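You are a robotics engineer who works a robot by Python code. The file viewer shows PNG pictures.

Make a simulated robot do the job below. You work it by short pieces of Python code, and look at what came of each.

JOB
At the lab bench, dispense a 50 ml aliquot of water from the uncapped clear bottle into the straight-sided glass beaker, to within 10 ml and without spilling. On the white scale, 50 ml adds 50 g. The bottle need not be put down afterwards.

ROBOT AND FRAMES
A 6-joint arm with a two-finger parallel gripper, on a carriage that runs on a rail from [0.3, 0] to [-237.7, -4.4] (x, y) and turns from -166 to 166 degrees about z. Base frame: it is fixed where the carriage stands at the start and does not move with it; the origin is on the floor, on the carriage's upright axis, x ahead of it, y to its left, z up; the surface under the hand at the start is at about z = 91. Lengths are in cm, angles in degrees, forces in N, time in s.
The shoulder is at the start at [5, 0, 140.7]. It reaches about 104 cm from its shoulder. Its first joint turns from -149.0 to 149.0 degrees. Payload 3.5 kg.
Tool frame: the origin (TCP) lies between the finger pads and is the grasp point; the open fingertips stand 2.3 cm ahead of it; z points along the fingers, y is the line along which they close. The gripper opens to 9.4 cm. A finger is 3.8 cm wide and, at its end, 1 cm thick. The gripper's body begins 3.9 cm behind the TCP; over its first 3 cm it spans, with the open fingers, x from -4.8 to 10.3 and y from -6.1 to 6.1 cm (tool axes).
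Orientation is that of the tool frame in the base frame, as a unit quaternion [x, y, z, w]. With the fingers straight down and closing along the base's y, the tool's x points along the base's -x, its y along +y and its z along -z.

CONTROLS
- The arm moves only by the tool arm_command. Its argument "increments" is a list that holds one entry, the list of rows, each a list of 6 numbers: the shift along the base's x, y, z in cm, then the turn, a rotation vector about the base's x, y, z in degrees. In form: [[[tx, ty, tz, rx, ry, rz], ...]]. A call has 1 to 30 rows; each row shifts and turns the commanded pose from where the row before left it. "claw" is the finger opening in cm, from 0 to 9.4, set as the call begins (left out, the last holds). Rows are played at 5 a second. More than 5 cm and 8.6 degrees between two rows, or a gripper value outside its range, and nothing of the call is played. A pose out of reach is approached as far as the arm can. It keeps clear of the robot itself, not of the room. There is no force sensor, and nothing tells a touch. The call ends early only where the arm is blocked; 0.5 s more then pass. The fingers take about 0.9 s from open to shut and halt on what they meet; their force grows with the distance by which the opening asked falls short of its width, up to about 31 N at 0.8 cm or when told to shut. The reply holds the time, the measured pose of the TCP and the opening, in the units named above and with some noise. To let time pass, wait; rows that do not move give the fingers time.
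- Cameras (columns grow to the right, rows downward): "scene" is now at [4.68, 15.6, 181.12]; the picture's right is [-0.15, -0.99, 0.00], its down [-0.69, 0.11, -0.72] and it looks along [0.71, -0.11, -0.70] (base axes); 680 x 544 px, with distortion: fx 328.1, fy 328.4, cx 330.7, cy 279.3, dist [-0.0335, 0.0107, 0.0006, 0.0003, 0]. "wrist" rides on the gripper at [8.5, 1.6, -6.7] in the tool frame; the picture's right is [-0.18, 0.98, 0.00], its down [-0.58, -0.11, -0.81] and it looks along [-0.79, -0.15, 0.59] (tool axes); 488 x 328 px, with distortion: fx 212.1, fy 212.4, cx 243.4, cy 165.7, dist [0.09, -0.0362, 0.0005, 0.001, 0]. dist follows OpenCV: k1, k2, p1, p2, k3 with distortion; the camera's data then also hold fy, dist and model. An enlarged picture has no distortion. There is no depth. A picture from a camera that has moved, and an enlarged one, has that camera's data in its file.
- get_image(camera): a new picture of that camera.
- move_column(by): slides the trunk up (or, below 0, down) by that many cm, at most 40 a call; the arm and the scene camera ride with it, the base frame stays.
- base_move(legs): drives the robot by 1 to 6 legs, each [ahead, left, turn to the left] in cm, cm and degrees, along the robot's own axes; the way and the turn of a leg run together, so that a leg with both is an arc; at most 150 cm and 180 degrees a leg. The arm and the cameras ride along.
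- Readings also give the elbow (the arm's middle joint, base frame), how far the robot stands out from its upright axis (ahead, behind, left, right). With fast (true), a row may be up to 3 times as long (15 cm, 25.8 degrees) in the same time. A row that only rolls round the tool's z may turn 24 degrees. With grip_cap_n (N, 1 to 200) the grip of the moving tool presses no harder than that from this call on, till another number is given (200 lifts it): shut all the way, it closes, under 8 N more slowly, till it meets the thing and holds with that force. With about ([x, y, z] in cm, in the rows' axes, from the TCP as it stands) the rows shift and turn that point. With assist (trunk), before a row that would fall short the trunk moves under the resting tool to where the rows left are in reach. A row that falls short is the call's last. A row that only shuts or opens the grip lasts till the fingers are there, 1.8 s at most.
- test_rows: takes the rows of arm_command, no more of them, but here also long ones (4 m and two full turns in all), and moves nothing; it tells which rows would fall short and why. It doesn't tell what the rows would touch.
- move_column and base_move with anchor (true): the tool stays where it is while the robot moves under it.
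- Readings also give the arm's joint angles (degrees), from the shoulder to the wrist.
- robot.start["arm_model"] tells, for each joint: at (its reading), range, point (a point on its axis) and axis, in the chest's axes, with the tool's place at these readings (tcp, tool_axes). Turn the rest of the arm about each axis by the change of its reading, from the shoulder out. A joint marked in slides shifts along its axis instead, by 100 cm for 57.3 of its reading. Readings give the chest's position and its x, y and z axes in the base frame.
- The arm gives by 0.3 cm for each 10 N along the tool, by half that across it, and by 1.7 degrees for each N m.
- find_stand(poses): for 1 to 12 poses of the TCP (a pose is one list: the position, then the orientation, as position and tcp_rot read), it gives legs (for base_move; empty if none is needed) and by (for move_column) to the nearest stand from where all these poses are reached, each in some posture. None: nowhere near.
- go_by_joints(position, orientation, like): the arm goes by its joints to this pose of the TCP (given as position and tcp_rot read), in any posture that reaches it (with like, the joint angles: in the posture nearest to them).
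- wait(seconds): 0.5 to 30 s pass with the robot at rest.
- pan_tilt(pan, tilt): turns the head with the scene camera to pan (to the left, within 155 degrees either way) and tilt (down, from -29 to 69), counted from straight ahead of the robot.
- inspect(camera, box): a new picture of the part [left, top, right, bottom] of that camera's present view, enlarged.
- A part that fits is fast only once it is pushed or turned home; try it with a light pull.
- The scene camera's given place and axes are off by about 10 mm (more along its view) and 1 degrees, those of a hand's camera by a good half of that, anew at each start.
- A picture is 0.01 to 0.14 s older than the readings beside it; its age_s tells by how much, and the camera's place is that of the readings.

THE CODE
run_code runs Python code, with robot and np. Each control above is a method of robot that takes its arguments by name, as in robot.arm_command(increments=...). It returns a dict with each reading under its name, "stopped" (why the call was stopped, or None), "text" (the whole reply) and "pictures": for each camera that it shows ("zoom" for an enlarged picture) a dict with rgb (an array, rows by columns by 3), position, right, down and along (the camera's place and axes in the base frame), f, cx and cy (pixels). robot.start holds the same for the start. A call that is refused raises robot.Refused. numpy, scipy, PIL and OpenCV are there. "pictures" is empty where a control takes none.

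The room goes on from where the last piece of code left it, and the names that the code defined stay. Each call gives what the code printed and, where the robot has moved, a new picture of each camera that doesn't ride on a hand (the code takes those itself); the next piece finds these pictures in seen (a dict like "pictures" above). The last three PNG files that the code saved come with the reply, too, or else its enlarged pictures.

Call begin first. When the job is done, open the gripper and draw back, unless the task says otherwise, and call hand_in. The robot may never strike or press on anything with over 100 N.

Request:
begin()

```text
The code runs in /workdir/runs/start0.
time: 0.0
position: [56.62, 26.43, 123.46]
tcp_rot: [0.0, 1.0, 0.0, 0.0]
gripper_width: 9.41
joint angles: [-27.0, 0.0, 5.2, 5.2, 0.0, -90.0, 27.0]
elbow: [47.71, 22.1, 140.86]
trunk travel left (down, up): [-93.2, 3.8]
robot x, y, heading: [0.31, 0.06, -0.1]
stands out: [61.8, 258.9, 32.5, 21.8]
chest position: [0.05, 0.03, 140.71]
chest axes: [[1.0, 0.0, 0.0], [0.0, 1.0, 0.0], [0.0, 0.0, 1.0]]
head pan, tilt: [-8.7, 44.1]
at 0 s; pictures: scene
```

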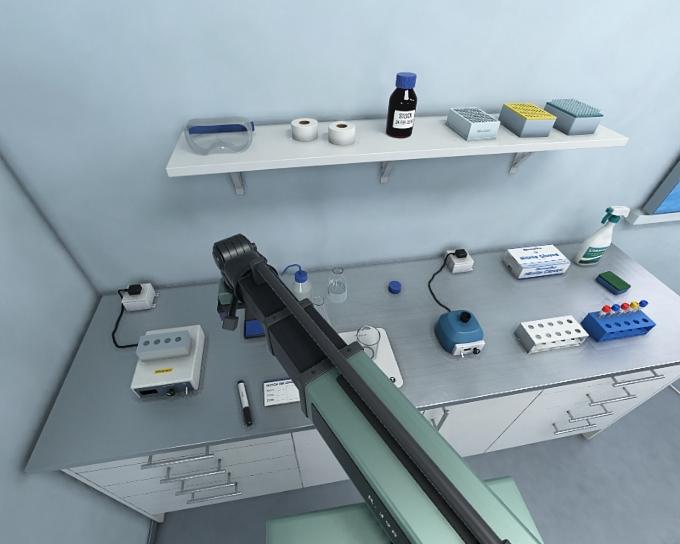

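```python
from PIL import Image
import json
print({k:v for k,v in robot.start.items() if k not in ('pictures','text')})
w=robot.get_image(camera='wrist')
print(w['text'])
p=w['pictures']['wrist']
print({k:v for k,v in p.items() if k!='rgb'})
Image.fromarray(p['rgb']).resize((976,656),Image.LANCZOS).save('w.png')
z=robot.inspect(camera='scene',box=[230,240,430,400])
Image.fromarray(z['pictures']['zoom']['rgb']).save('z.png')
print({k:v for k,v in z['pictures']['zoom'].items() if k!='rgb'}, z['pictures']['zoom']['rgb'].shape)
```

```text
{'stopped': None, 'time': 0.0, 'position': [56.62, 26.43, 123.46], 'tcp_rot': [0.0, 1.0, 0.0, 0.0], 'gripper_width': 9.41, 'joint angles': [-27.0, 0.0, 5.2, 5.2, 0.0, -90.0, 27.0], 'elbow': [47.71, 22.1, 140.86], 'trunk travel left (down, up)': [-93.2, 3.8], 'robot x, y, heading': [0.31, 0.06, -0.1], 'stands out': [61.8, 258.9, 32.5, 21.8], 'chest position': [0.05, 0.03, 140.71], 'chest axes': [[1.0, 0.0, 0.0], [0.0, 1.0, 0.0], [0.0, 0.0, 1.0]], 'head pan, tilt': [-8.7, 44.1], 'arm_model': {'at': [-27.03, 0.0, 5.2, 5.2, 0.0, -90.0, 27.03], 'range': [[-147.0, 147.0], [0.0, 0.0], [0.0, 14.0], [0.0, 14.0], [-164.0, 164.0], [-115.0, 115.0], [-172.0, 172.0]], 'point': [[5.0, 0.0, -11.0], [5.0, 0.0, 0.0], [38.02, 16.85, 0.0], [47.89, 21.88, 0.0], [47.89, 21.88, 0.0], [56.79, 26.43, 0.0], [56.79, 26.43, -6.5]], 'axis': [[0.0, 0.0, -1.0], [0.0, 0.0, 0.0], [0.8908, 0.4545, 0.0], [0.8908, 0.4545, 0.0], [0.8908, 0.4545, 0.0], [0.4545, -0.8908, 0.0], [0.0, -0.0001, -1.0]], 'slides': [False, False, True, True, False, False, False], 'tcp': [56.79, 26.43, -17.2], 'tool_axes': [[-1.0, 0.0, 0.0], [0.0, 1.0, -0.0001], [0.0, -0.0001, -1.0]]}}
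taken
{'position': array([ 48.16,  27.92, 130.24]), 'right': array([ 1.840e-01,  9.829e-01, -1.000e-04]), 'down': array([ 0.582 , -0.1088,  0.8059]), 'along': array([ 0.7921, -0.1484, -0.5921]), 'f': 212.1, 'cx': 243.4, 'cy': 165.7, 'fy': 212.4, 'dist': array([ 0.09  , -0.0362,  0.0005,  0.001 ,  0.    ]), 'model': 'radial', 'age_s': 0.047}
{'position': array([  4.68,  15.6 , 181.12]), 'right': array([-0.151 , -0.9885,  0.    ]), 'down': array([-0.6877,  0.1051, -0.7183]), 'along': array([ 0.7101, -0.1085, -0.6957]), 'f': 1108.0, 'cx': 342.5, 'cy': 134.2, 'age_s': 0.018} (545, 680, 3)
at 0 s; pictures: w.png, z.png
```

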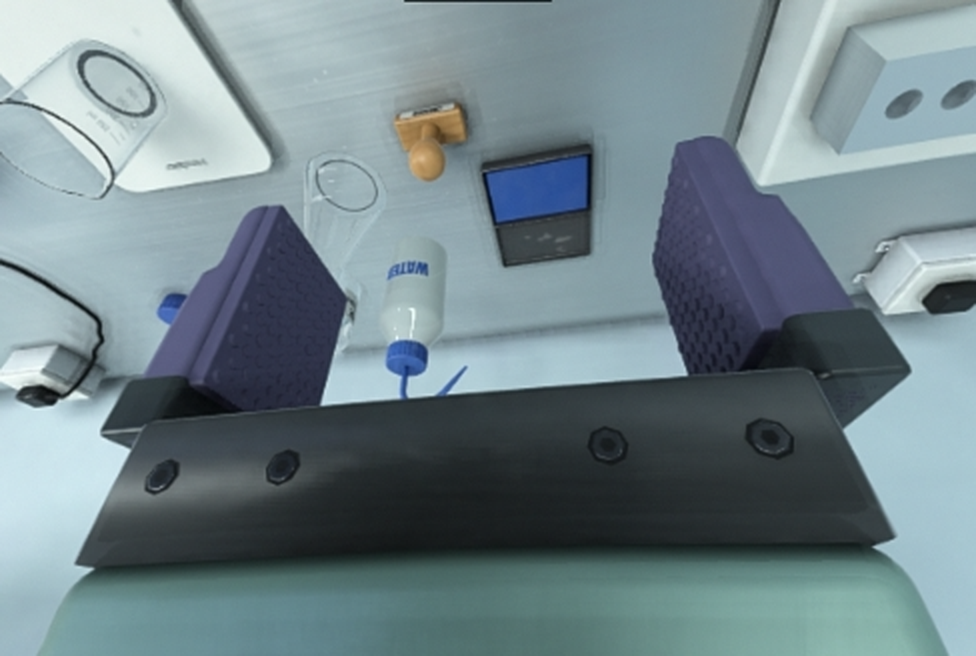

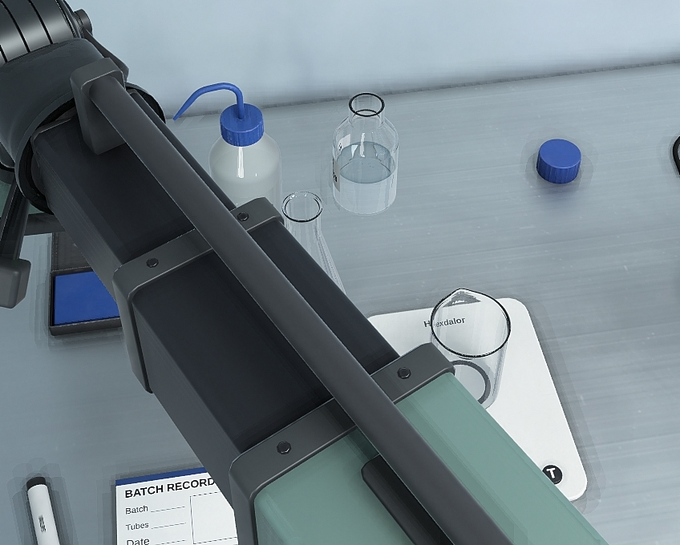

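```python
import cv2
from scipy.spatial.transform import Rotation as R
def ray(p,u,v):
    f=p['f']; fy=p.get('fy',f)
    if 'dist' in p and p['dist'] is not None:
        K=np.array([[f,0,p['cx']],[0,fy,p['cy']],[0,0,1.]])
        x,y=cv2.undistortPoints(np.array([[[u,v]]],float),K,np.array(p['dist'],float))[0,0]
    else:
        x,y=(u-p['cx'])/f,(v-p['cy'])/fy
    d=np.array(p['along'])+x*np.array(p['right'])+y*np.array(p['down'])
    return np.array(p['position'],float),d/np.linalg.norm(d)
def onz(p,u,v,z):
    o,d=ray(p,u,v); return o+d*(z-o[2])/d[2]
def proj(p,X):
    X=np.atleast_2d(np.array(X,float))-np.array(p['position'])
    c=np.stack([X@np.array(p['right']),X@np.array(p['down']),X@np.array(p['along'])],1)
    f=p['f']; fy=p.get('fy',f)
    K=np.array([[f,0,p['cx']],[0,fy,p['cy']],[0,0,1.]])
    d=np.array(p['dist'],float) if p.get('dist') is not None else np.zeros(5)
    return cv2.projectPoints(c,np.zeros(3),np.zeros(3),K,d)[0][:,0,:]
def tri(obs):
    A=np.zeros((3,3));b=np.zeros(3)
    for p,u,v in obs:
        o,d=ray(p,u,v);M=np.eye(3)-np.outer(d,d);A+=M;b+=M@o
    X=np.linalg.solve(A,b)
    return X,[float(np.linalg.norm(np.cross(X-ray(p,u,v)[0],ray(p,u,v)[1]))) for p,u,v in obs]
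def save(p,name,s=1):
    im=Image.fromarray(p['rgb'])
    if s!=1: im=im.resize((int(im.width*s),int(im.height*s)),Image.LANCZOS)
    im.save(name)
def zoom(cam,box,name):
    p=robot.inspect(camera=cam,box=box)['pictures']['zoom']; save(p,name); return p
np.set_printoptions(precision=2,suppress=True)
z0=z['pictures']['zoom']; w0=p; s0=robot.start['pictures']['scene']
print('bottle base',onz(z0,365,192,91),'cap',onz(z0,558,170,91),'wash',onz(z0,246,205,91),'scale',onz(z0,520,300,93),onz(z0,585,495,93))
print(robot.test_rows(increments=[[[0,-30,0,0,0,0],[-5,-30,0,0,0,0]]])['text'])
print(robot.test_rows(increments=[[[0,0,-3,0,0,0],[0,0,-10,0,0,0]]])['text'])
```

```text
bottle base [87.18  0.47 91.  ] cap [ 87.23 -21.68  91.  ] wash [87.23 13.69 91.  ] scale [ 68.64 -11.95  93.  ] [ 47.63 -11.95  93.  ]
every row is in reach
would fall short: row 1, 2 (row 1: the arm can't take that pose from this posture; short by 3.0 cm and 0.0 degrees; no clear posture reaches the last pose from here; with assist the robot looks for a place from which the rows are in reach)
at 0 s; pictures: scene
```

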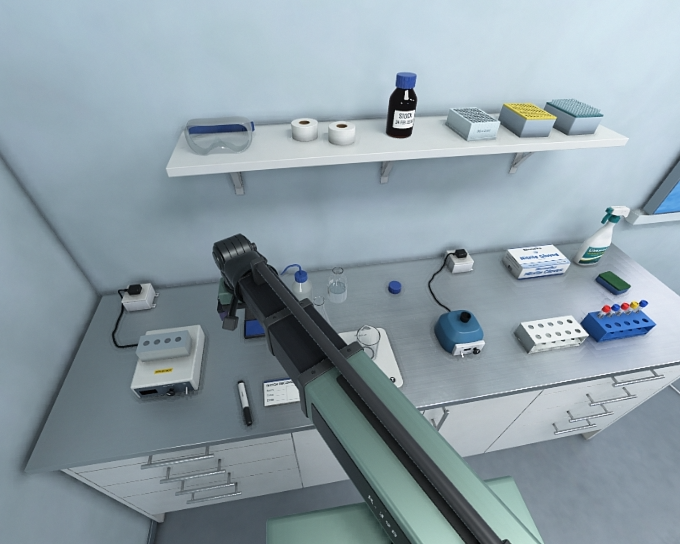

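```python
def st(r):
    print({k:r[k] for k in ('stopped','time','position','tcp_rot','gripper_width','joint angles','chest position','robot x, y, heading') if k in r})
r=robot.arm_command(increments=[[[0,-3.5,0,0,0,0]]*8+[[-1.3,-3.5,0,0,0,0]]*8]); st(r)
print(r['pictures'].keys())
z1=zoom('scene',[240,250,430,420],'z1.png')
z2=zoom('scene',[305,255,370,315],'z2.png')
z3=zoom('scene',[310,315,410,410],'z3.png')
```

```text
{'stopped': None, 'time': 3.9, 'position': [46.38, -29.47, 123.49], 'tcp_rot': [0.0, 1.0, 0.001, 0.0], 'gripper_width': 9.41, 'joint angles': [35.6, 0.0, 3.1, 3.1, 0.0, -90.0, -35.6], 'chest position': [0.05, 0.01, 140.71], 'robot x, y, heading': [0.31, 0.06, -0.1]}
dict_keys([])
at 4 s; pictures: scene, z1.png, z2.png, z3.png
```

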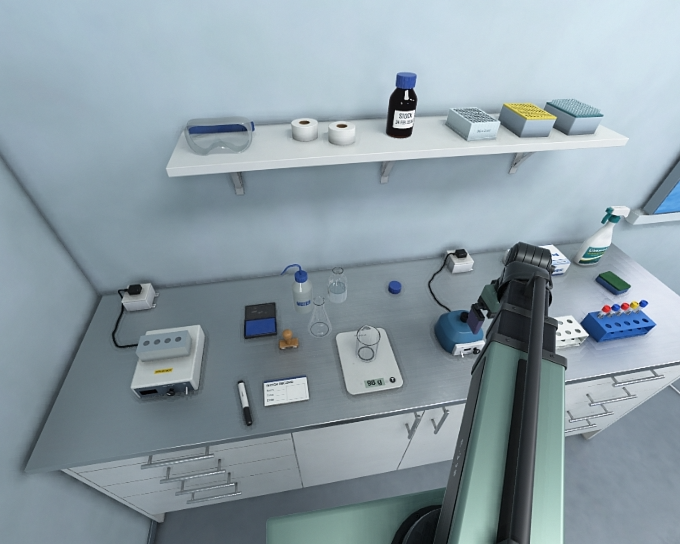

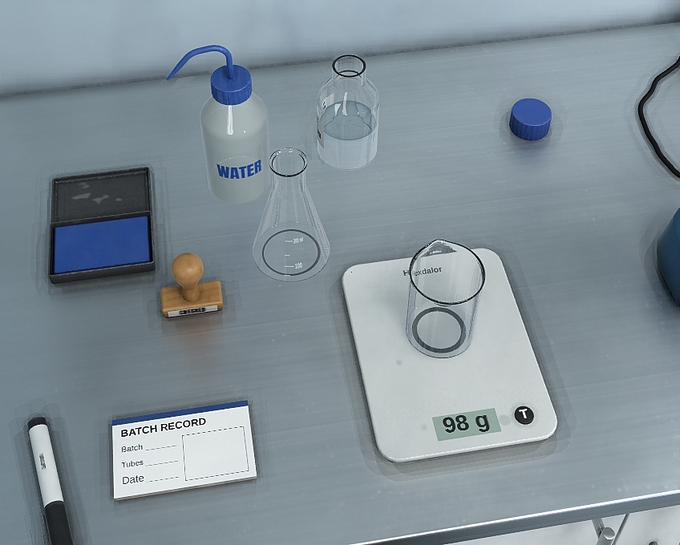

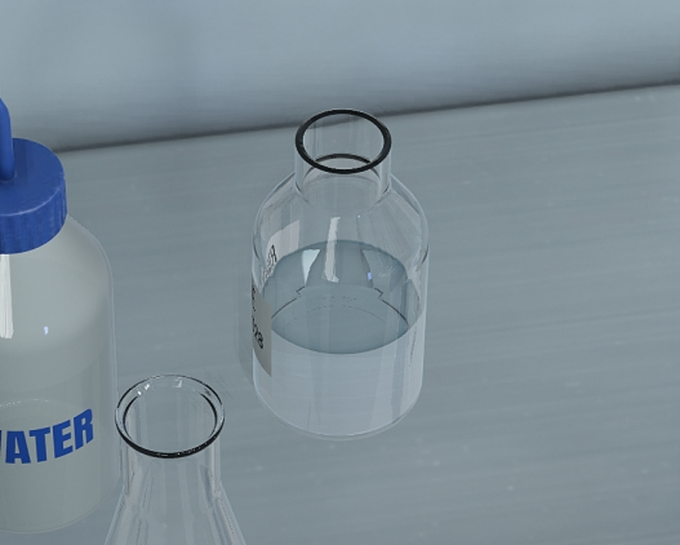

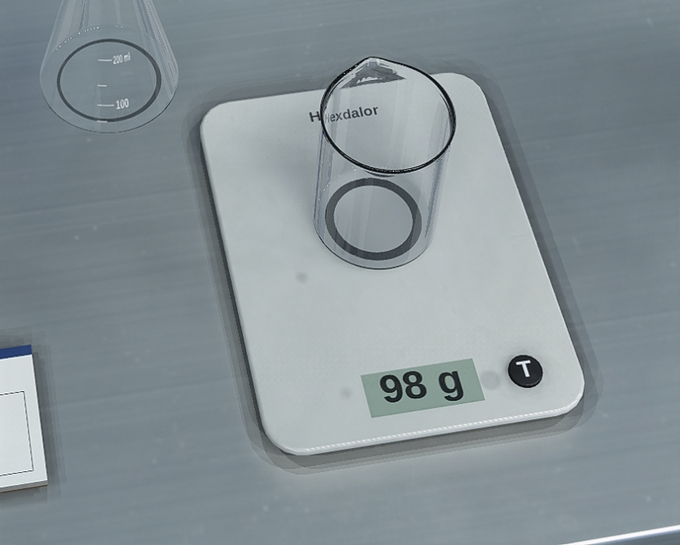

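```python
s1=seen['scene']
def cur():
    r=robot.arm_command(increments=[[[0,0,0,0,0,0]]]); return r
# wall and shelf
print('wall foot',onz(s1,400,257,91),onz(s1,200,284,91),'front edge',onz(s1,300,430,91),onz(s1,450,403,91))
def onx(p,u,v,x):
    o,d=ray(p,u,v); return o+d*(x-o[0])/d[0]
xw=onz(s1,400,257,91)[0]
print('shelf back',onx(s1,350,117,xw),'bracket low',onx(s1,385,183,xw))
zs=onx(s1,350,117,xw)[2]
print('shelf front',onz(s1,350,156,zs))
r=robot.arm_command(increments=[[[1.7,1.2,0,0,0,0]]*8]); st(r)
w1=robot.get_image(camera='wrist')['pictures']['wrist']; save(w1,'w1.png',2)
r=robot.arm_command(increments=[[[0,2.0,0,0,0,0]]*8]); st(r)
w2=robot.get_image(camera='wrist')['pictures']['wrist']; save(w2,'w2.png',2)
```

```text
wall foot [105.67 -29.66  91.  ] [101.79  52.47  91.  ] front edge [40.36 18.49 91.  ] [ 41.32 -24.51  91.  ]
shelf back [105.67  -5.66 148.46] bracket low [105.67 -18.98 126.02]
shelf front [ 78.58  -0.32 148.46]
{'stopped': None, 'time': 5.9, 'position': [59.87, -20.07, 123.41], 'tcp_rot': [0.0, 1.0, 0.0, -0.001], 'gripper_width': 9.41, 'joint angles': [20.0, 0.0, 5.3, 5.3, -0.1, -90.0, -20.0], 'chest position': [0.04, 0.01, 140.71], 'robot x, y, heading': [0.31, 0.06, -0.1]}
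{'stopped': None, 'time': 7.9, 'position': [59.97, -4.12, 123.47], 'tcp_rot': [0.0, 1.0, 0.0, 0.0], 'gripper_width': 9.41, 'joint angles': [4.2, 0.0, 4.3, 4.3, -0.1, -90.0, -4.2], 'chest position': [0.05, 0.01, 140.71], 'robot x, y, heading': [0.31, 0.06, -0.1]}
at 8 s; pictures: scene, w1.png, w2.png
```

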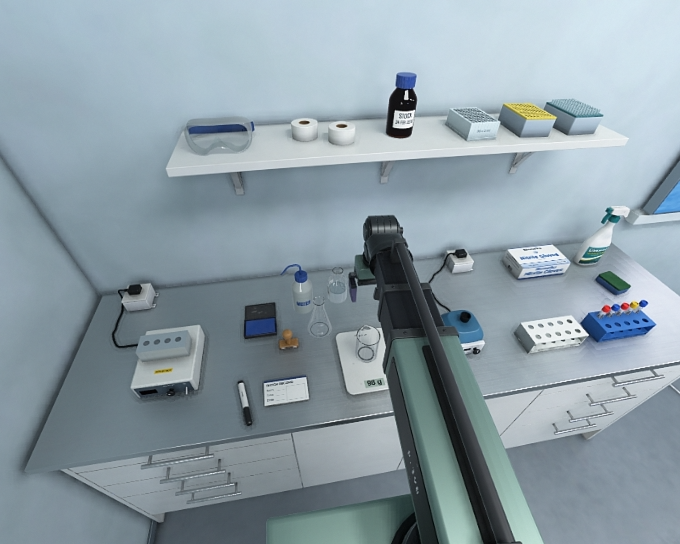

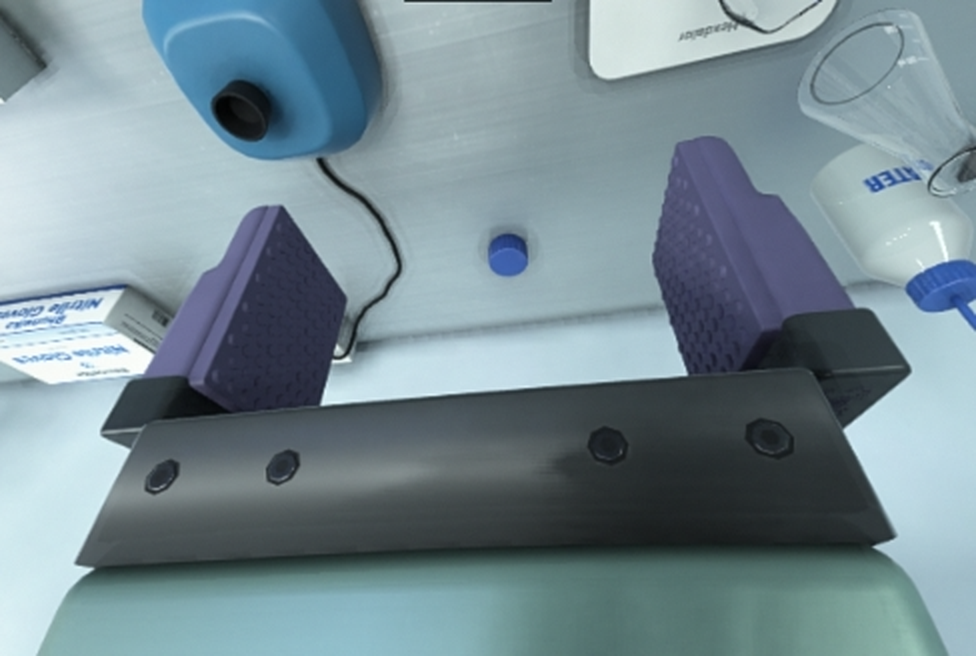

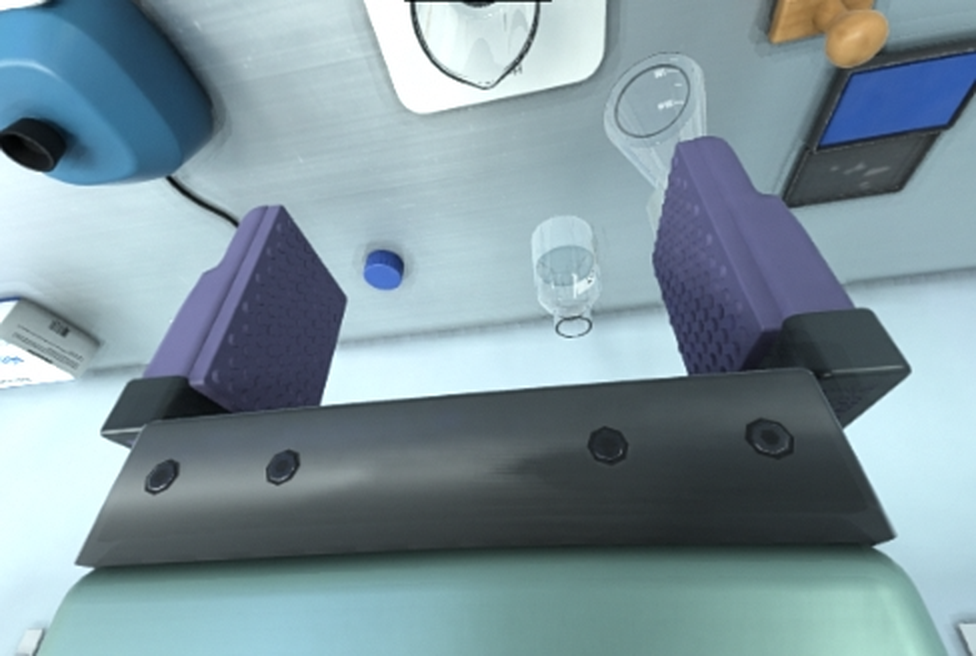

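```python
print('cap',tri([(w1,254,127.5),(w2,192,135)]),tri([(w1,254,127.5),(w2,192,135),(z1,530,118)]))
print('mouth',tri([(w2,287,163),(z2,343,141)]))
print('spout',tri([(w2,243.5,44),(w1,385,16.5)]),tri([(w2,243.5,44),(w1,385,16.5),(z3,371,57)]))
r=robot.arm_command(increments=[[[-1.7,0,0,0,0,0]]*8]); st(r)
w3=robot.get_image(camera='wrist')['pictures']['wrist']; save(w3,'w3.png',2)
r=robot.arm_command(increments=[[[0,-1.5,0,0,0,0]]*8]); st(r)
w4=robot.get_image(camera='wrist')['pictures']['wrist']; save(w4,'w4.png',2)
r=robot.arm_command(increments=[[[0,3,0,0,0,0]]*10]); st(r)
w5=robot.get_image(camera='wrist')['pictures']['wrist']; save(w5,'w5.png',2)
```

```text
cap (array([ 87.84, -22.7 ,  91.66]), [0.12926835955729896, 0.1292683595573238]) (array([ 88.55, -22.66,  91.01]), [0.13293473877444612, 0.4272233160851951, 0.5104202579318998])
mouth (array([ 89.26,   0.03, 102.38]), [0.14858226787371712, 0.14858226787369044])
spout (array([ 64.2 ,  -4.85, 102.2 ]), [0.16946799275982424, 0.16946799275985588]) (array([ 64.51,  -4.6 , 101.52]), [0.35378388127690025, 0.1832559707726564, 0.25458917813280235])
{'stopped': None, 'time': 10.0, 'position': [46.14, -3.91, 123.56], 'tcp_rot': [0.0, 1.0, 0.0, 0.001], 'gripper_width': 9.41, 'joint angles': [5.5, 0.0, 0.4, 0.4, 0.0, -89.9, -5.5], 'chest position': [0.07, 0.04, 140.71], 'robot x, y, heading': [0.31, 0.06, -0.1]}
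{'stopped': None, 'time': 11.9, 'position': [46.46, -16.1, 123.57], 'tcp_rot': [0.0, 1.0, 0.001, 0.0], 'gripper_width': 9.41, 'joint angles': [21.3, 0.0, 1.3, 1.3, 0.1, -90.0, -21.3], 'chest position': [0.05, 0.03, 140.71], 'robot x, y, heading': [0.31, 0.06, -0.1]}
{'stopped': None, 'time': 14.4, 'position': [46.36, 14.08, 123.43], 'tcp_rot': [0.0, 1.0, -0.001, 0.0], 'gripper_width': 9.41, 'joint angles': [-18.8, 0.0, 1.1, 1.1, -0.2, -90.0, 18.8], 'chest position': [0.05, 0.01, 140.71], 'robot x, y, heading': [0.31, 0.06, -0.1]}
at 14 s; pictures: scene, w3.png, w4.png, w5.png
```

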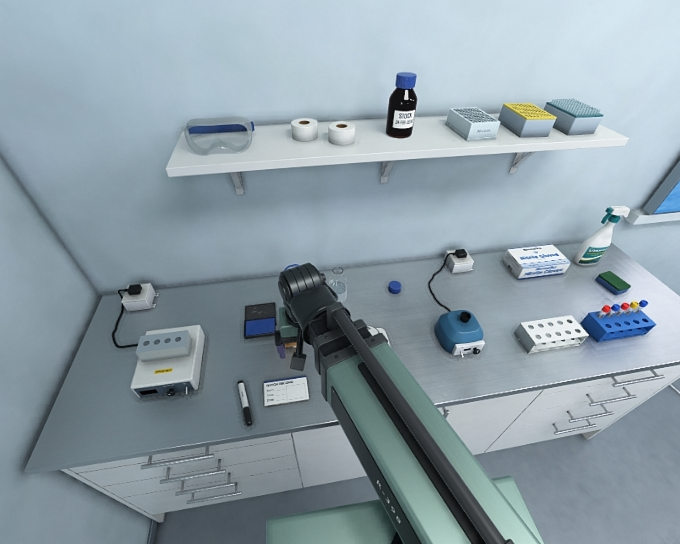

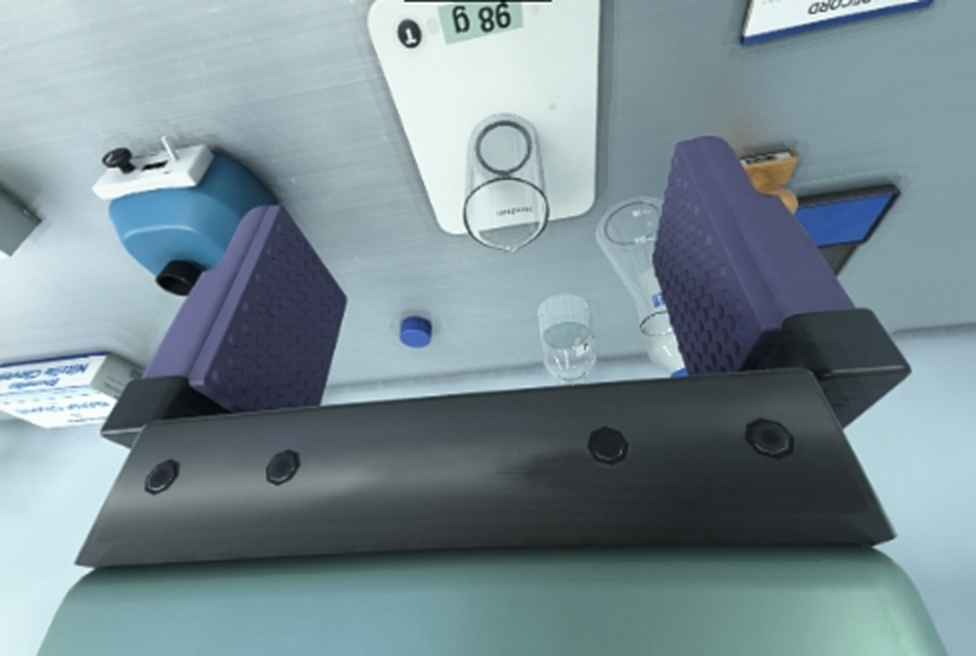

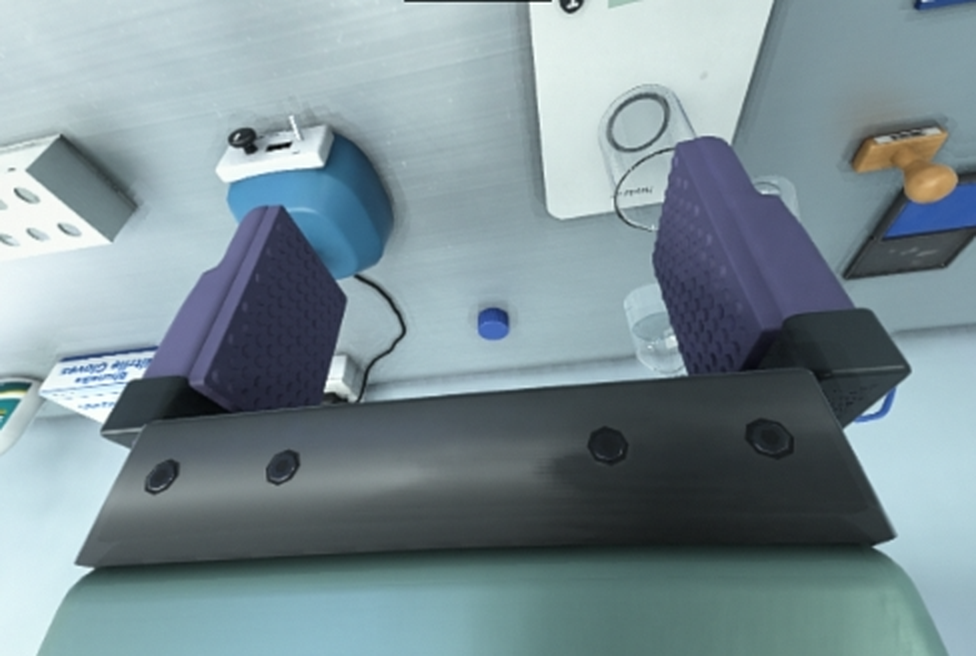

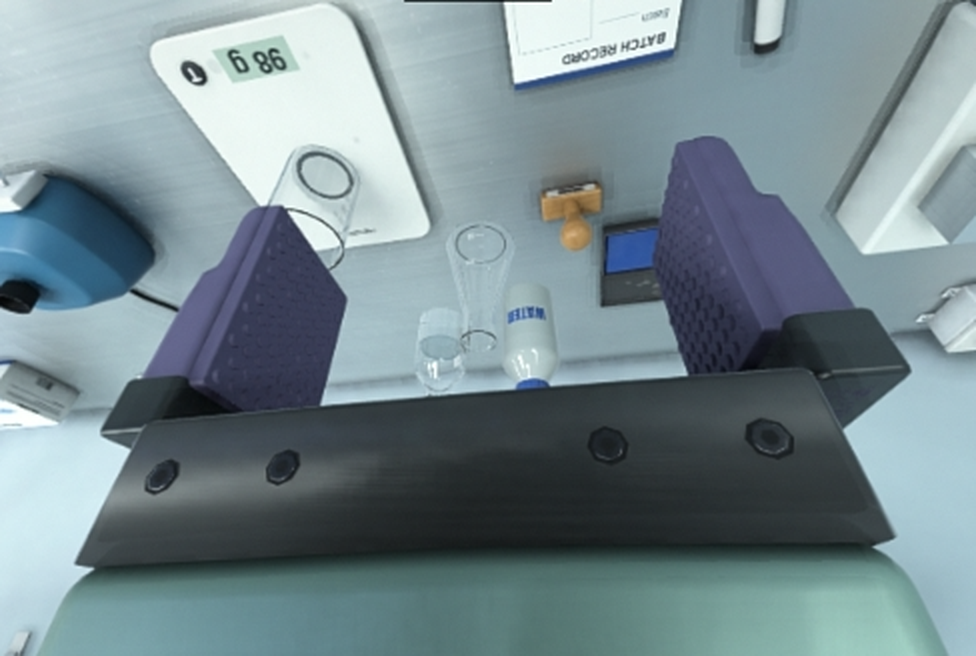

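```python
L=17.2
R0=R.from_matrix(np.diag([-1.,1,-1]))
S={'r':r}
def upd(r):
    if 'position' in r: S['r']=r
    return r
def shoulder():
    r=S['r']; h=np.radians(r['robot x, y, heading'][2]); c=np.array(r['chest position'])
    return c+5*np.array([np.cos(h),np.sin(h),0]), np.degrees(h)
def fk(q,zc=None):
    # q = j1, radius, j5, j6, j7
    s,h=shoulder()
    if zc is not None: s=np.array([s[0],s[1],zc])
    Ra=R.from_euler('z',h-q[0],degrees=True)
    Rt=Ra*R.from_euler('x',q[2],degrees=True)*R.from_euler('y',-(q[3]+90),degrees=True)*R.from_euler('z',-q[4],degrees=True)*R0
    W=s+Ra.apply([q[1],0,0])
    return W+L*Rt.apply([0,0,1]),Rt
def qnow():
    j=S['r']['joint angles']; return np.array([j[0],39.99+1.745*(j[2]+j[3]),j[4],j[5],j[6]])
def ik(P,Rt,near=None):
    s,h=shoulder(); W=np.array(P)-L*Rt.apply([0,0,1]); d=W-s
    az=np.degrees(np.arctan2(d[1],d[0])); rad=np.hypot(d[0],d[1])
    M=(R.from_euler('z',-az,degrees=True)*Rt)
    zt=M.apply([0,0,1]); sols=[]
    for sg in (-1,1):
        j6=sg*np.degrees(np.arccos(np.clip(zt[0],-1,1)))
        # tool z = Rx(j5) (cos j6,0,sin j6)
        j5=np.degrees(np.arctan2(-zt[1]*sg,zt[2]*sg))
        A=R.from_euler('x',j5,degrees=True)*R.from_euler('y',-(j6+90),degrees=True)
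        j7=-(A.inv()*M*R0.inv()).as_rotvec(degrees=True)[2]
        sols.append(np.array([h-az,rad,j5,j6,j7]))
    if near is not None:
        sols.sort(key=lambda q:np.abs(q[2:]-near[2:]).sum()); return sols[0],W[2]
    return sols,W[2]
def pose():
    r=S['r']; return np.array(r['position']),R.from_quat(r['tcp_rot'])
def rows_from(poses,start):
    rows=[];P0,Ra=start
    for P,Rt in poses:
        rows.append([float(x) for x in list(P-P0)+list((Rt*Ra.inv()).as_rotvec(degrees=True))]);P0,Ra=P,Rt
    return rows
def goq(q1,step=2.5,ang=6,**kw):
    q0=qnow(); q1=np.array(q1,float)
    fine=[fk(q0+(q1-q0)*t) for t in np.linspace(0,1,41)]
    dl=max(np.linalg.norm(a[0]-b[0]) for a,b in zip(fine,fine[1:]))*40
    da=max((a[1]*b[1].inv()).magnitude() for a,b in zip(fine,fine[1:]))*40*57.3
    n=int(max(np.ceil(dl/step),np.ceil(da/ang),2))
    ps=[fk(q0+(q1-q0)*t) for t in np.linspace(0,1,n+1)]
    rows=rows_from(ps[1:],ps[0])
    for i in range(0,n,30):
        r=upd(robot.arm_command(increments=[rows[i:i+30]],**kw))
        if r['stopped']: print('STOP',r['text']); break
    return r
print(fk(qnow())[0],fk(qnow())[1].as_quat(),ik(*pose()))
def wpic(name=None,s=2):
    p=robot.get_image(camera='wrist')['pictures']['wrist']; p['pose']=pose()
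    if name: save(p,name,s)
    return p
r=goq([22,62,0,-100,-80]); st(r); w6=wpic('w6.png')
r=goq([12,80,0,-105,-130]); st(r); w7=wpic('w7.png')
```

```text
[ 46.58  14.   123.51] [ 0.  1. -0.  0.] ([array([-18.96,  43.65,  -0.11, -90.04,  18.86]), array([ -18.96,   43.65,  179.89,   90.04, -161.14])], np.float64(140.6299656000344))
{'stopped': None, 'time': 18.4, 'position': [59.27, -22.14, 123.74], 'tcp_rot': [-0.484, 0.87, 0.069, -0.054], 'gripper_width': 9.41, 'joint angles': [22.2, 0.0, 6.2, 6.2, 0.1, -100.1, -80.3], 'chest position': [0.05, 0.07, 140.71], 'robot x, y, heading': [0.31, 0.06, -0.1]}
{'stopped': None, 'time': 20.9, 'position': [79.16, -15.76, 124.22], 'tcp_rot': [0.85, -0.509, -0.124, 0.046], 'gripper_width': 9.41, 'joint angles': [11.9, 0.0, 11.6, 11.6, -0.4, -105.1, -130.0], 'chest position': [0.04, 0.03, 140.73], 'robot x, y, heading': [0.31, 0.06, -0.1]}
at 21 s; pictures: scene, w6.png, w7.png
```

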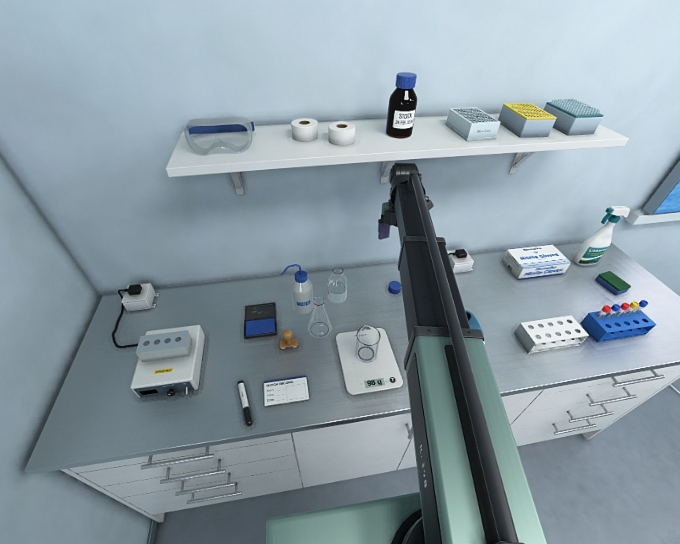

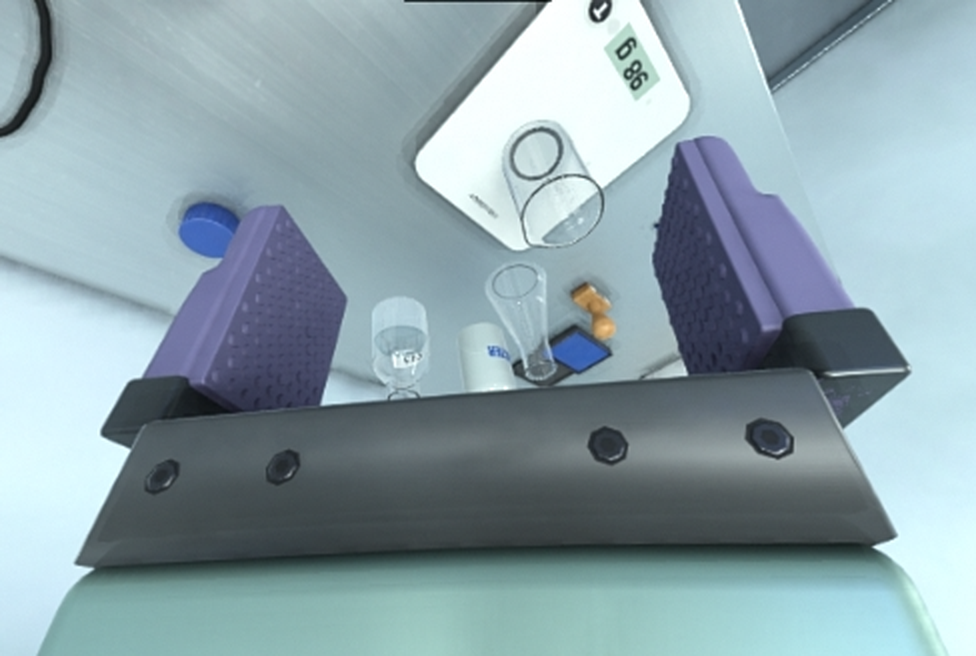

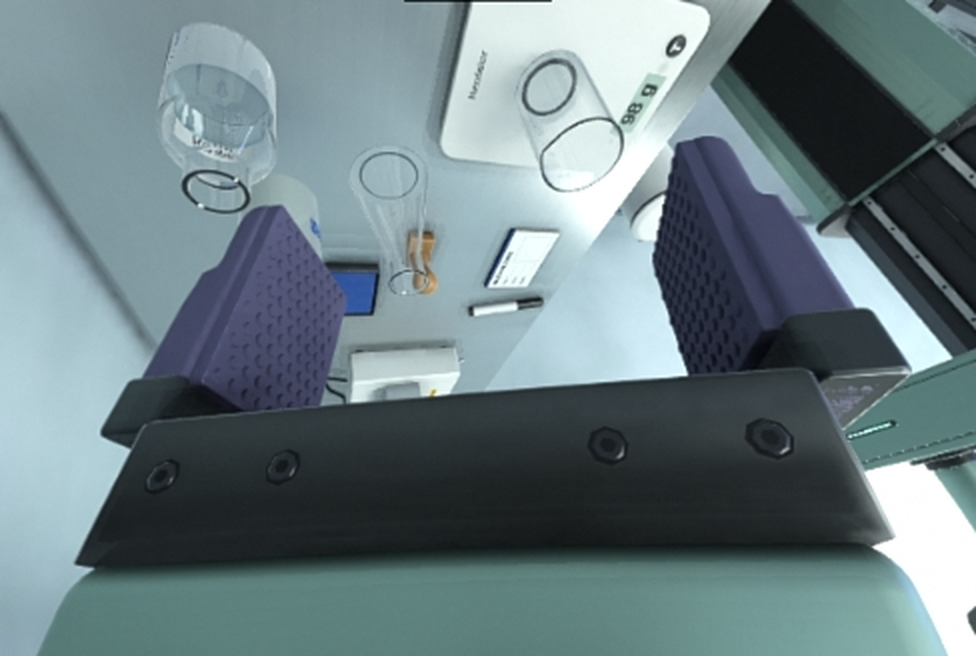

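```python
r=goq([12,55,0,-105,-130]); st(r)
r=goq([35,50,0,-90,-90]); st(r)
r=goq([35,50,90,-90,0]); st(r)
g1=robot.get_image(camera='scene')['pictures']['scene']
c=proj(g1,pose()[0]-8*pose()[1].apply([0,0,1]))[0]; print(c)
g1z=zoom('scene',[int(c[0]-90),int(c[1]-72),int(c[0]+90),int(c[1]+72)],'g1.png'); g1z['pose']=pose()
```

```text
{'stopped': None, 'time': 23.6, 'position': [54.17, -10.54, 124.08], 'tcp_rot': [0.849, -0.512, -0.123, 0.04], 'gripper_width': 9.41, 'joint angles': [12.2, 0.0, 4.2, 4.2, 0.1, -104.8, -130.1], 'chest position': [0.07, 0.03, 140.72], 'robot x, y, heading': [0.31, 0.06, -0.1]}
{'stopped': None, 'time': 26.2, 'position': [46.16, -28.67, 123.66], 'tcp_rot': [-0.462, 0.887, -0.001, 0.003], 'gripper_width': 9.41, 'joint angles': [35.0, 0.0, 2.9, 2.9, 0.3, -89.8, -90.0], 'chest position': [0.07, 0.04, 140.72], 'robot x, y, heading': [0.31, 0.06, -0.1]}
{'stopped': None, 'time': 31.0, 'position': [55.94, -14.53, 140.77], 'tcp_rot': [0.212, 0.675, 0.674, 0.212], 'gripper_width': 9.41, 'joint angles': [35.0, 0.0, 2.9, 2.9, 89.9, -90.1, 0.0], 'chest position': [0.05, 0.02, 140.74], 'robot x, y, heading': [0.31, 0.06, -0.1]}
[476.68 244.48]
at 31 s; pictures: scene, g1.png
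```

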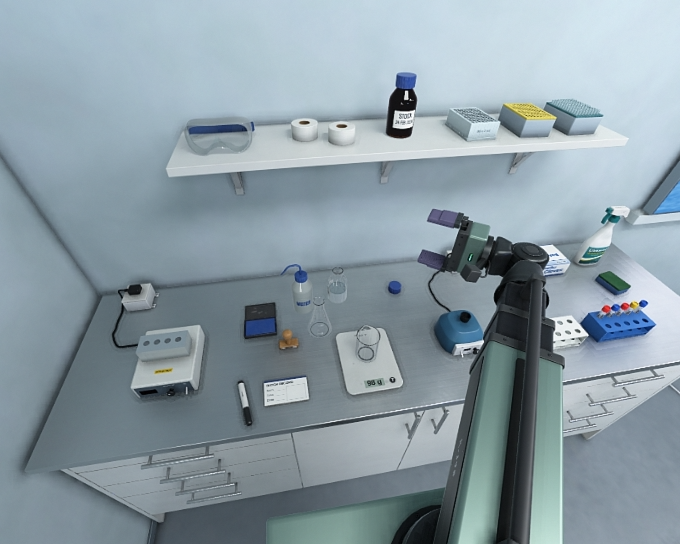

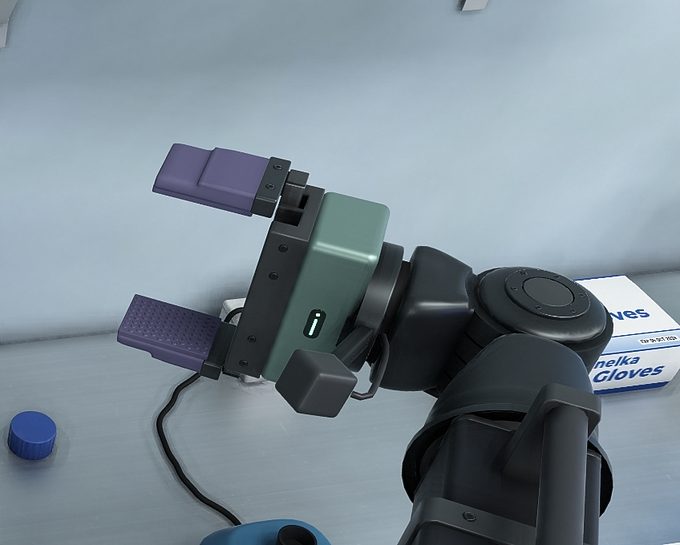

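```python
P,Rt=pose(); los=P-5*Rt.apply([0,0,1])-np.array(g1['position']); los/=np.linalg.norm(los)
for a in (-56,56):
    print(a, fk([35,50,90,-90,a])[1].apply([0,1,0])@los, fk([35,50,90,-90,a])[1].apply([1,0,0]))
a=max((-56,56),key=lambda a:abs(fk([35,50,90,-90,a])[1].apply([0,1,0])@los))
r=goq([35,50,90,-90,a]); st(r)
g2z=zoom('scene',[int(c[0]-90),int(c[1]-72),int(c[0]+90),int(c[1]+72)],'g2.png'); g2z['pose']=pose()
P,Rt=pose()
im=cv2.resize(g2z['rgb'],None,fx=1.5,fy=1.5,interpolation=cv2.INTER_CUBIC).copy()
for x in range(-10,13,2):
    for zz in range(-20,5,2):
        u,v=proj(g2z,P+Rt.apply([x,0,zz]))[0]*1.5
        cv2.circle(im,(int(u),int(v)),2 if (x or zz) else 4,(255,0,0) if x%10 and zz%10 else (255,255,0),-1)
Image.fromarray(im).save('g2.png')
```

```text
-56 -0.9999874894741042 [-0.46  0.32 -0.83]
56 0.37046450699613626 [-0.46  0.32  0.83]
{'stopped': None, 'time': 33.4, 'position': [55.7, -14.57, 140.65], 'tcp_rot': [-0.131, 0.695, 0.495, 0.505], 'gripper_width': 9.41, 'joint angles': [35.0, 0.0, 2.9, 2.9, 90.0, -90.2, -56.3], 'chest position': [0.05, 0.03, 140.74], 'robot x, y, heading': [0.31, 0.06, -0.1]}
at 33 s; pictures: scene, g2.png
```

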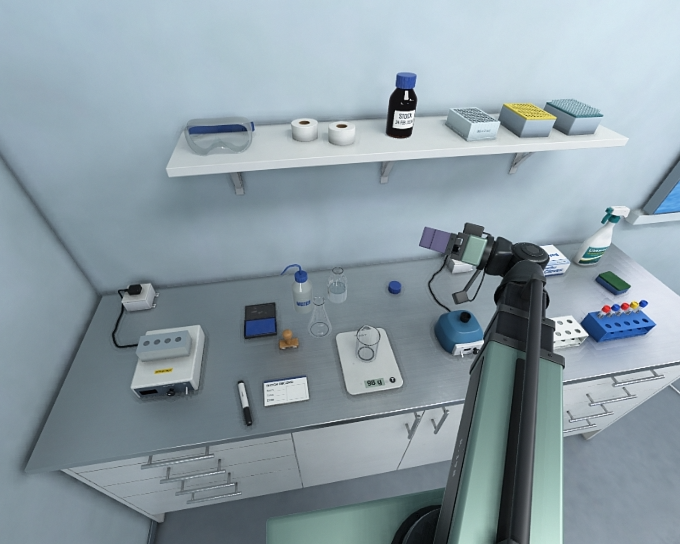

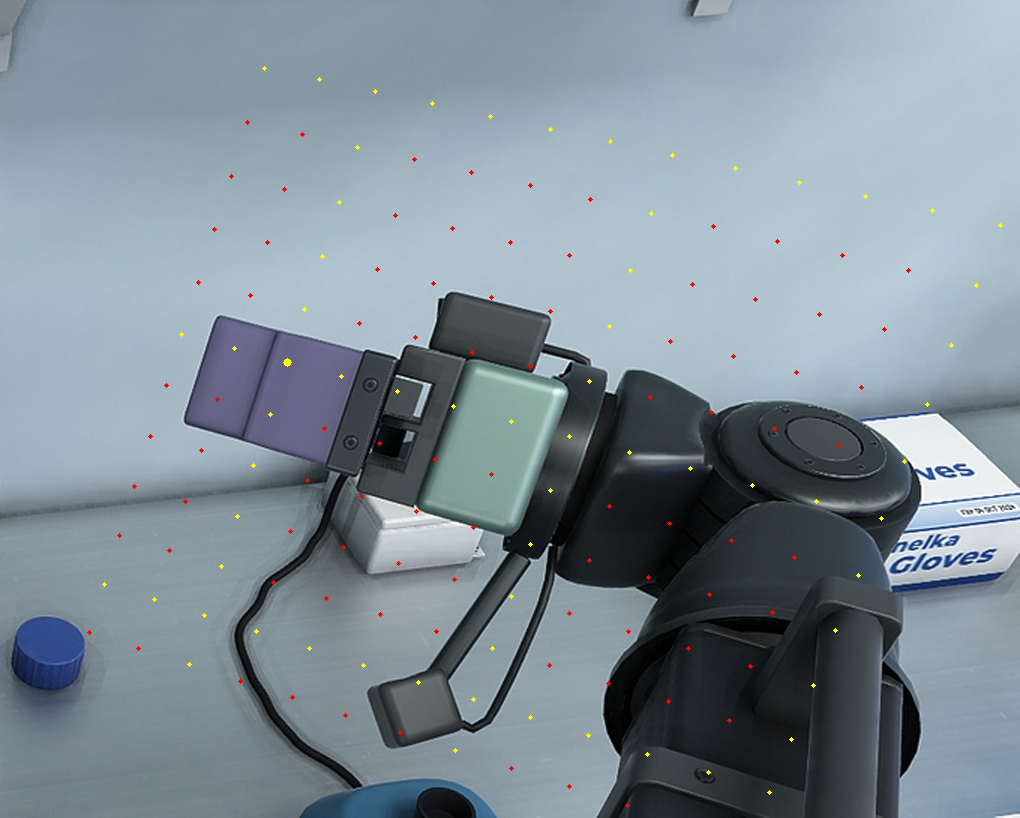

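```python
from scipy.optimize import least_squares
def W2(u,v): return ((u+.5)/2-.5,(v+.5)/2-.5)
obs=[]
def addw(p,**k):
    for n,(u,v) in k.items(): obs.append(('w',p,n,W2(u,v)))
def adds(p,**k):
    for n,(u,v) in k.items(): obs.append(('s',p,n,(u,v)))
addw(w0,ring=(117,82),knob=(427,160),fring=(346,185))
addw(w1,fring=(857,62),spout=(770,33))
addw(w2,spout=(487,88),fring=(654,100),mouth=(574,326),knob=(857,37))
addw(w3,T=(409,34),ring=(504,146),spout=(511,251),spot=(552,105))
addw(w4,ring=(638,122),spot=(704,75),knob=(930,181))
addw(w5,T=(194,73),ring=(325,174),fring=(481,244),fm=(479,340),knob=(575,235),dA=(213,51),dB=(282,36),dC=(299,68),dD=(232,83))
addw(w6,T=(600,9),ring=(537,153),fring=(515,281),knob=(603,327),dA=(629,23),dB=(659,78),dC=(636,100),dD=(604,46),fm=(540,370))
addw(w7,T=(676,46),ring=(549,85),fring=(388,174),fm=(409,281),mouth=(216,191))
adds(z1,fm=(288,162),knob=(187,268))
adds(z3,T=(525,370),ring=(374,218),spot=(302,277),fring=(109,80),spout=(371,57),dA=(484,401),dB=(371,417),dC=(361,375),dD=(472,358))
adds(z2,mouth=(343,141),fm=(170,416))
known=[]
def toolpt(p,x): return p['pose'][0]+p['pose'][1].apply(x)
known+= [(g2z,toolpt(g2z,[-1.9,5.7,2.3]),(219/1.5,316/1.5)),(g2z,toolpt(g2z,[1.9,5.7,2.3]),(185/1.5,425/1.5))]
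known+= [(g1z,toolpt(g1z,[-1.9,-4.7,2.3]),(134,294)),(g1z,toolpt(g1z,[1.9,-4.7,2.3]),(117,338))]
print(g1z['pose'][1].apply([0,1,0]))
def corr(p,e):
    M=np.array([p['right'],p['down'],p['along']]).T
    q=dict(p); q['position']=np.array(p['position'])+M@e[:3]
    M2=M@R.from_rotvec(e[3:],degrees=True).as_matrix()
    q['right'],q['down'],q['along']=M2.T; return q
def solve():
    names=sorted({o[2] for o in obs})
    X0=[tri([(o[1],*o[3]) for o in obs if o[2]==n])[0] for n in names]
    def res(x):
        E={'w':x[:6],'s':x[6:12]}; X=dict(zip(names,x[12:].reshape(-1,3))); out=[]
        for k,p,n,uv in obs:
            out+=list((proj(corr(p,E[k]),X[n])[0]-uv)/p['f']/(0.004 if k=='w' else 0.002))
        for p,Xk,uv in known:
            out+=list((proj(corr(p,E['s']),Xk)[0]-uv)/p['f']/0.004)
        out+=list(x[:3]/0.5)+list(x[3:6]/0.6)+list(x[6:9]/1.0)+list(x[9:12]/1.0)
        return np.array(out)
    s=least_squares(res,np.concatenate([np.zeros(12)]+X0),loss='soft_l1')
    return s,names
s,names=solve()
EW,ES=s.x[:6],s.x[6:12]; PT=dict(zip(names,s.x[12:].reshape(-1,3)))
print(EW,ES,np.sqrt(np.mean(s.fun**2)),np.abs(s.fun).max()); 
for n in names: print(n,PT[n])
print(s.fun[-20:])
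```

```text
[0. 0. 1.]
[-0.06  0.61  0.43 -0.7   0.73 -0.51] [ 0.61 -0.78  0.17  0.11 -0.16 -0.48] 0.4908674828461323 1.9779262532661108
T [ 51.12 -10.56  93.19]
dA [49.91 -7.99 92.95]
dB [49.8  -2.22 92.89]
dC [52.03 -2.14 92.96]
dD [52.17 -8.06 93.01]
fm [ 74.16   8.36 105.48]
fring [74.1   8.4  91.11]
knob [68.89 19.15 97.32]
mouth [ 87.96   0.06 104.75]
ring [61.2  -4.92 92.79]
spot [58.25 -0.29 92.79]
spout [ 65.12  -4.92 102.54]
[-0.04  0.53 -0.1   0.19  0.45 -0.45  0.35 -1.98 -0.11  1.22  0.86 -1.16
  1.22 -0.85  0.61 -0.78  0.17  0.11 -0.16 -0.48]
at 33 s; pictures: none, as the robot has not moved
```

```python
def circ(c,r,n=60,Rt=None):
    t=np.linspace(0,2*np.pi,n); pts=np.stack([r*np.cos(t),r*np.sin(t),0*t],1)
    if Rt is not None: pts=Rt.apply(pts)
    return pts+np.array(c)
def over(p,e,curves,box=None,s=1):
    q=corr(p,e); im=p['rgb']; off=np.zeros(2)
    if box: im=im[box[1]:box[3],box[0]:box[2]]; off=np.array(box[:2])
    im=cv2.resize(im,None,fx=s,fy=s,interpolation=cv2.INTER_CUBIC).copy()
    for cu in curves:
        for u,v in (proj(q,cu)-off+.5)*s-.5:
            if np.isfinite(u) and abs(u)<1e4 and abs(v)<1e4: cv2.circle(im,(int(round(u)),int(round(v))),1,(255,0,0),-1)
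    return im
bx,by=PT['mouth'][:2]
bot=[circ([bx,by,z_],r_,30) for z_,r_ in [(91,3.3),(96.2,3.15),(100,3.3),(104.75,1.7)]]
bk=[circ([61.2,-4.92,102.5],3.2,30),circ([61.2,-4.92,92.9],3.0,30)]
Image.fromarray(over(z2,ES,bot,s=1.4)).save('a.png')
Image.fromarray(over(z3,ES,bk,s=1.4)).save('b.png')
A=over(w7,EW,bot+bk,box=[60,0,160,120],s=5);B=over(w2,EW,bot+bk,box=[240,80,340,200],s=5);C=over(w6,EW,bot+bk,box=[160,100,260,220],s=5)
Image.fromarray(np.hstack([A,B,C])).save('c.png')
```

```text
at 33 s; pictures: a.png, b.png, c.png
```

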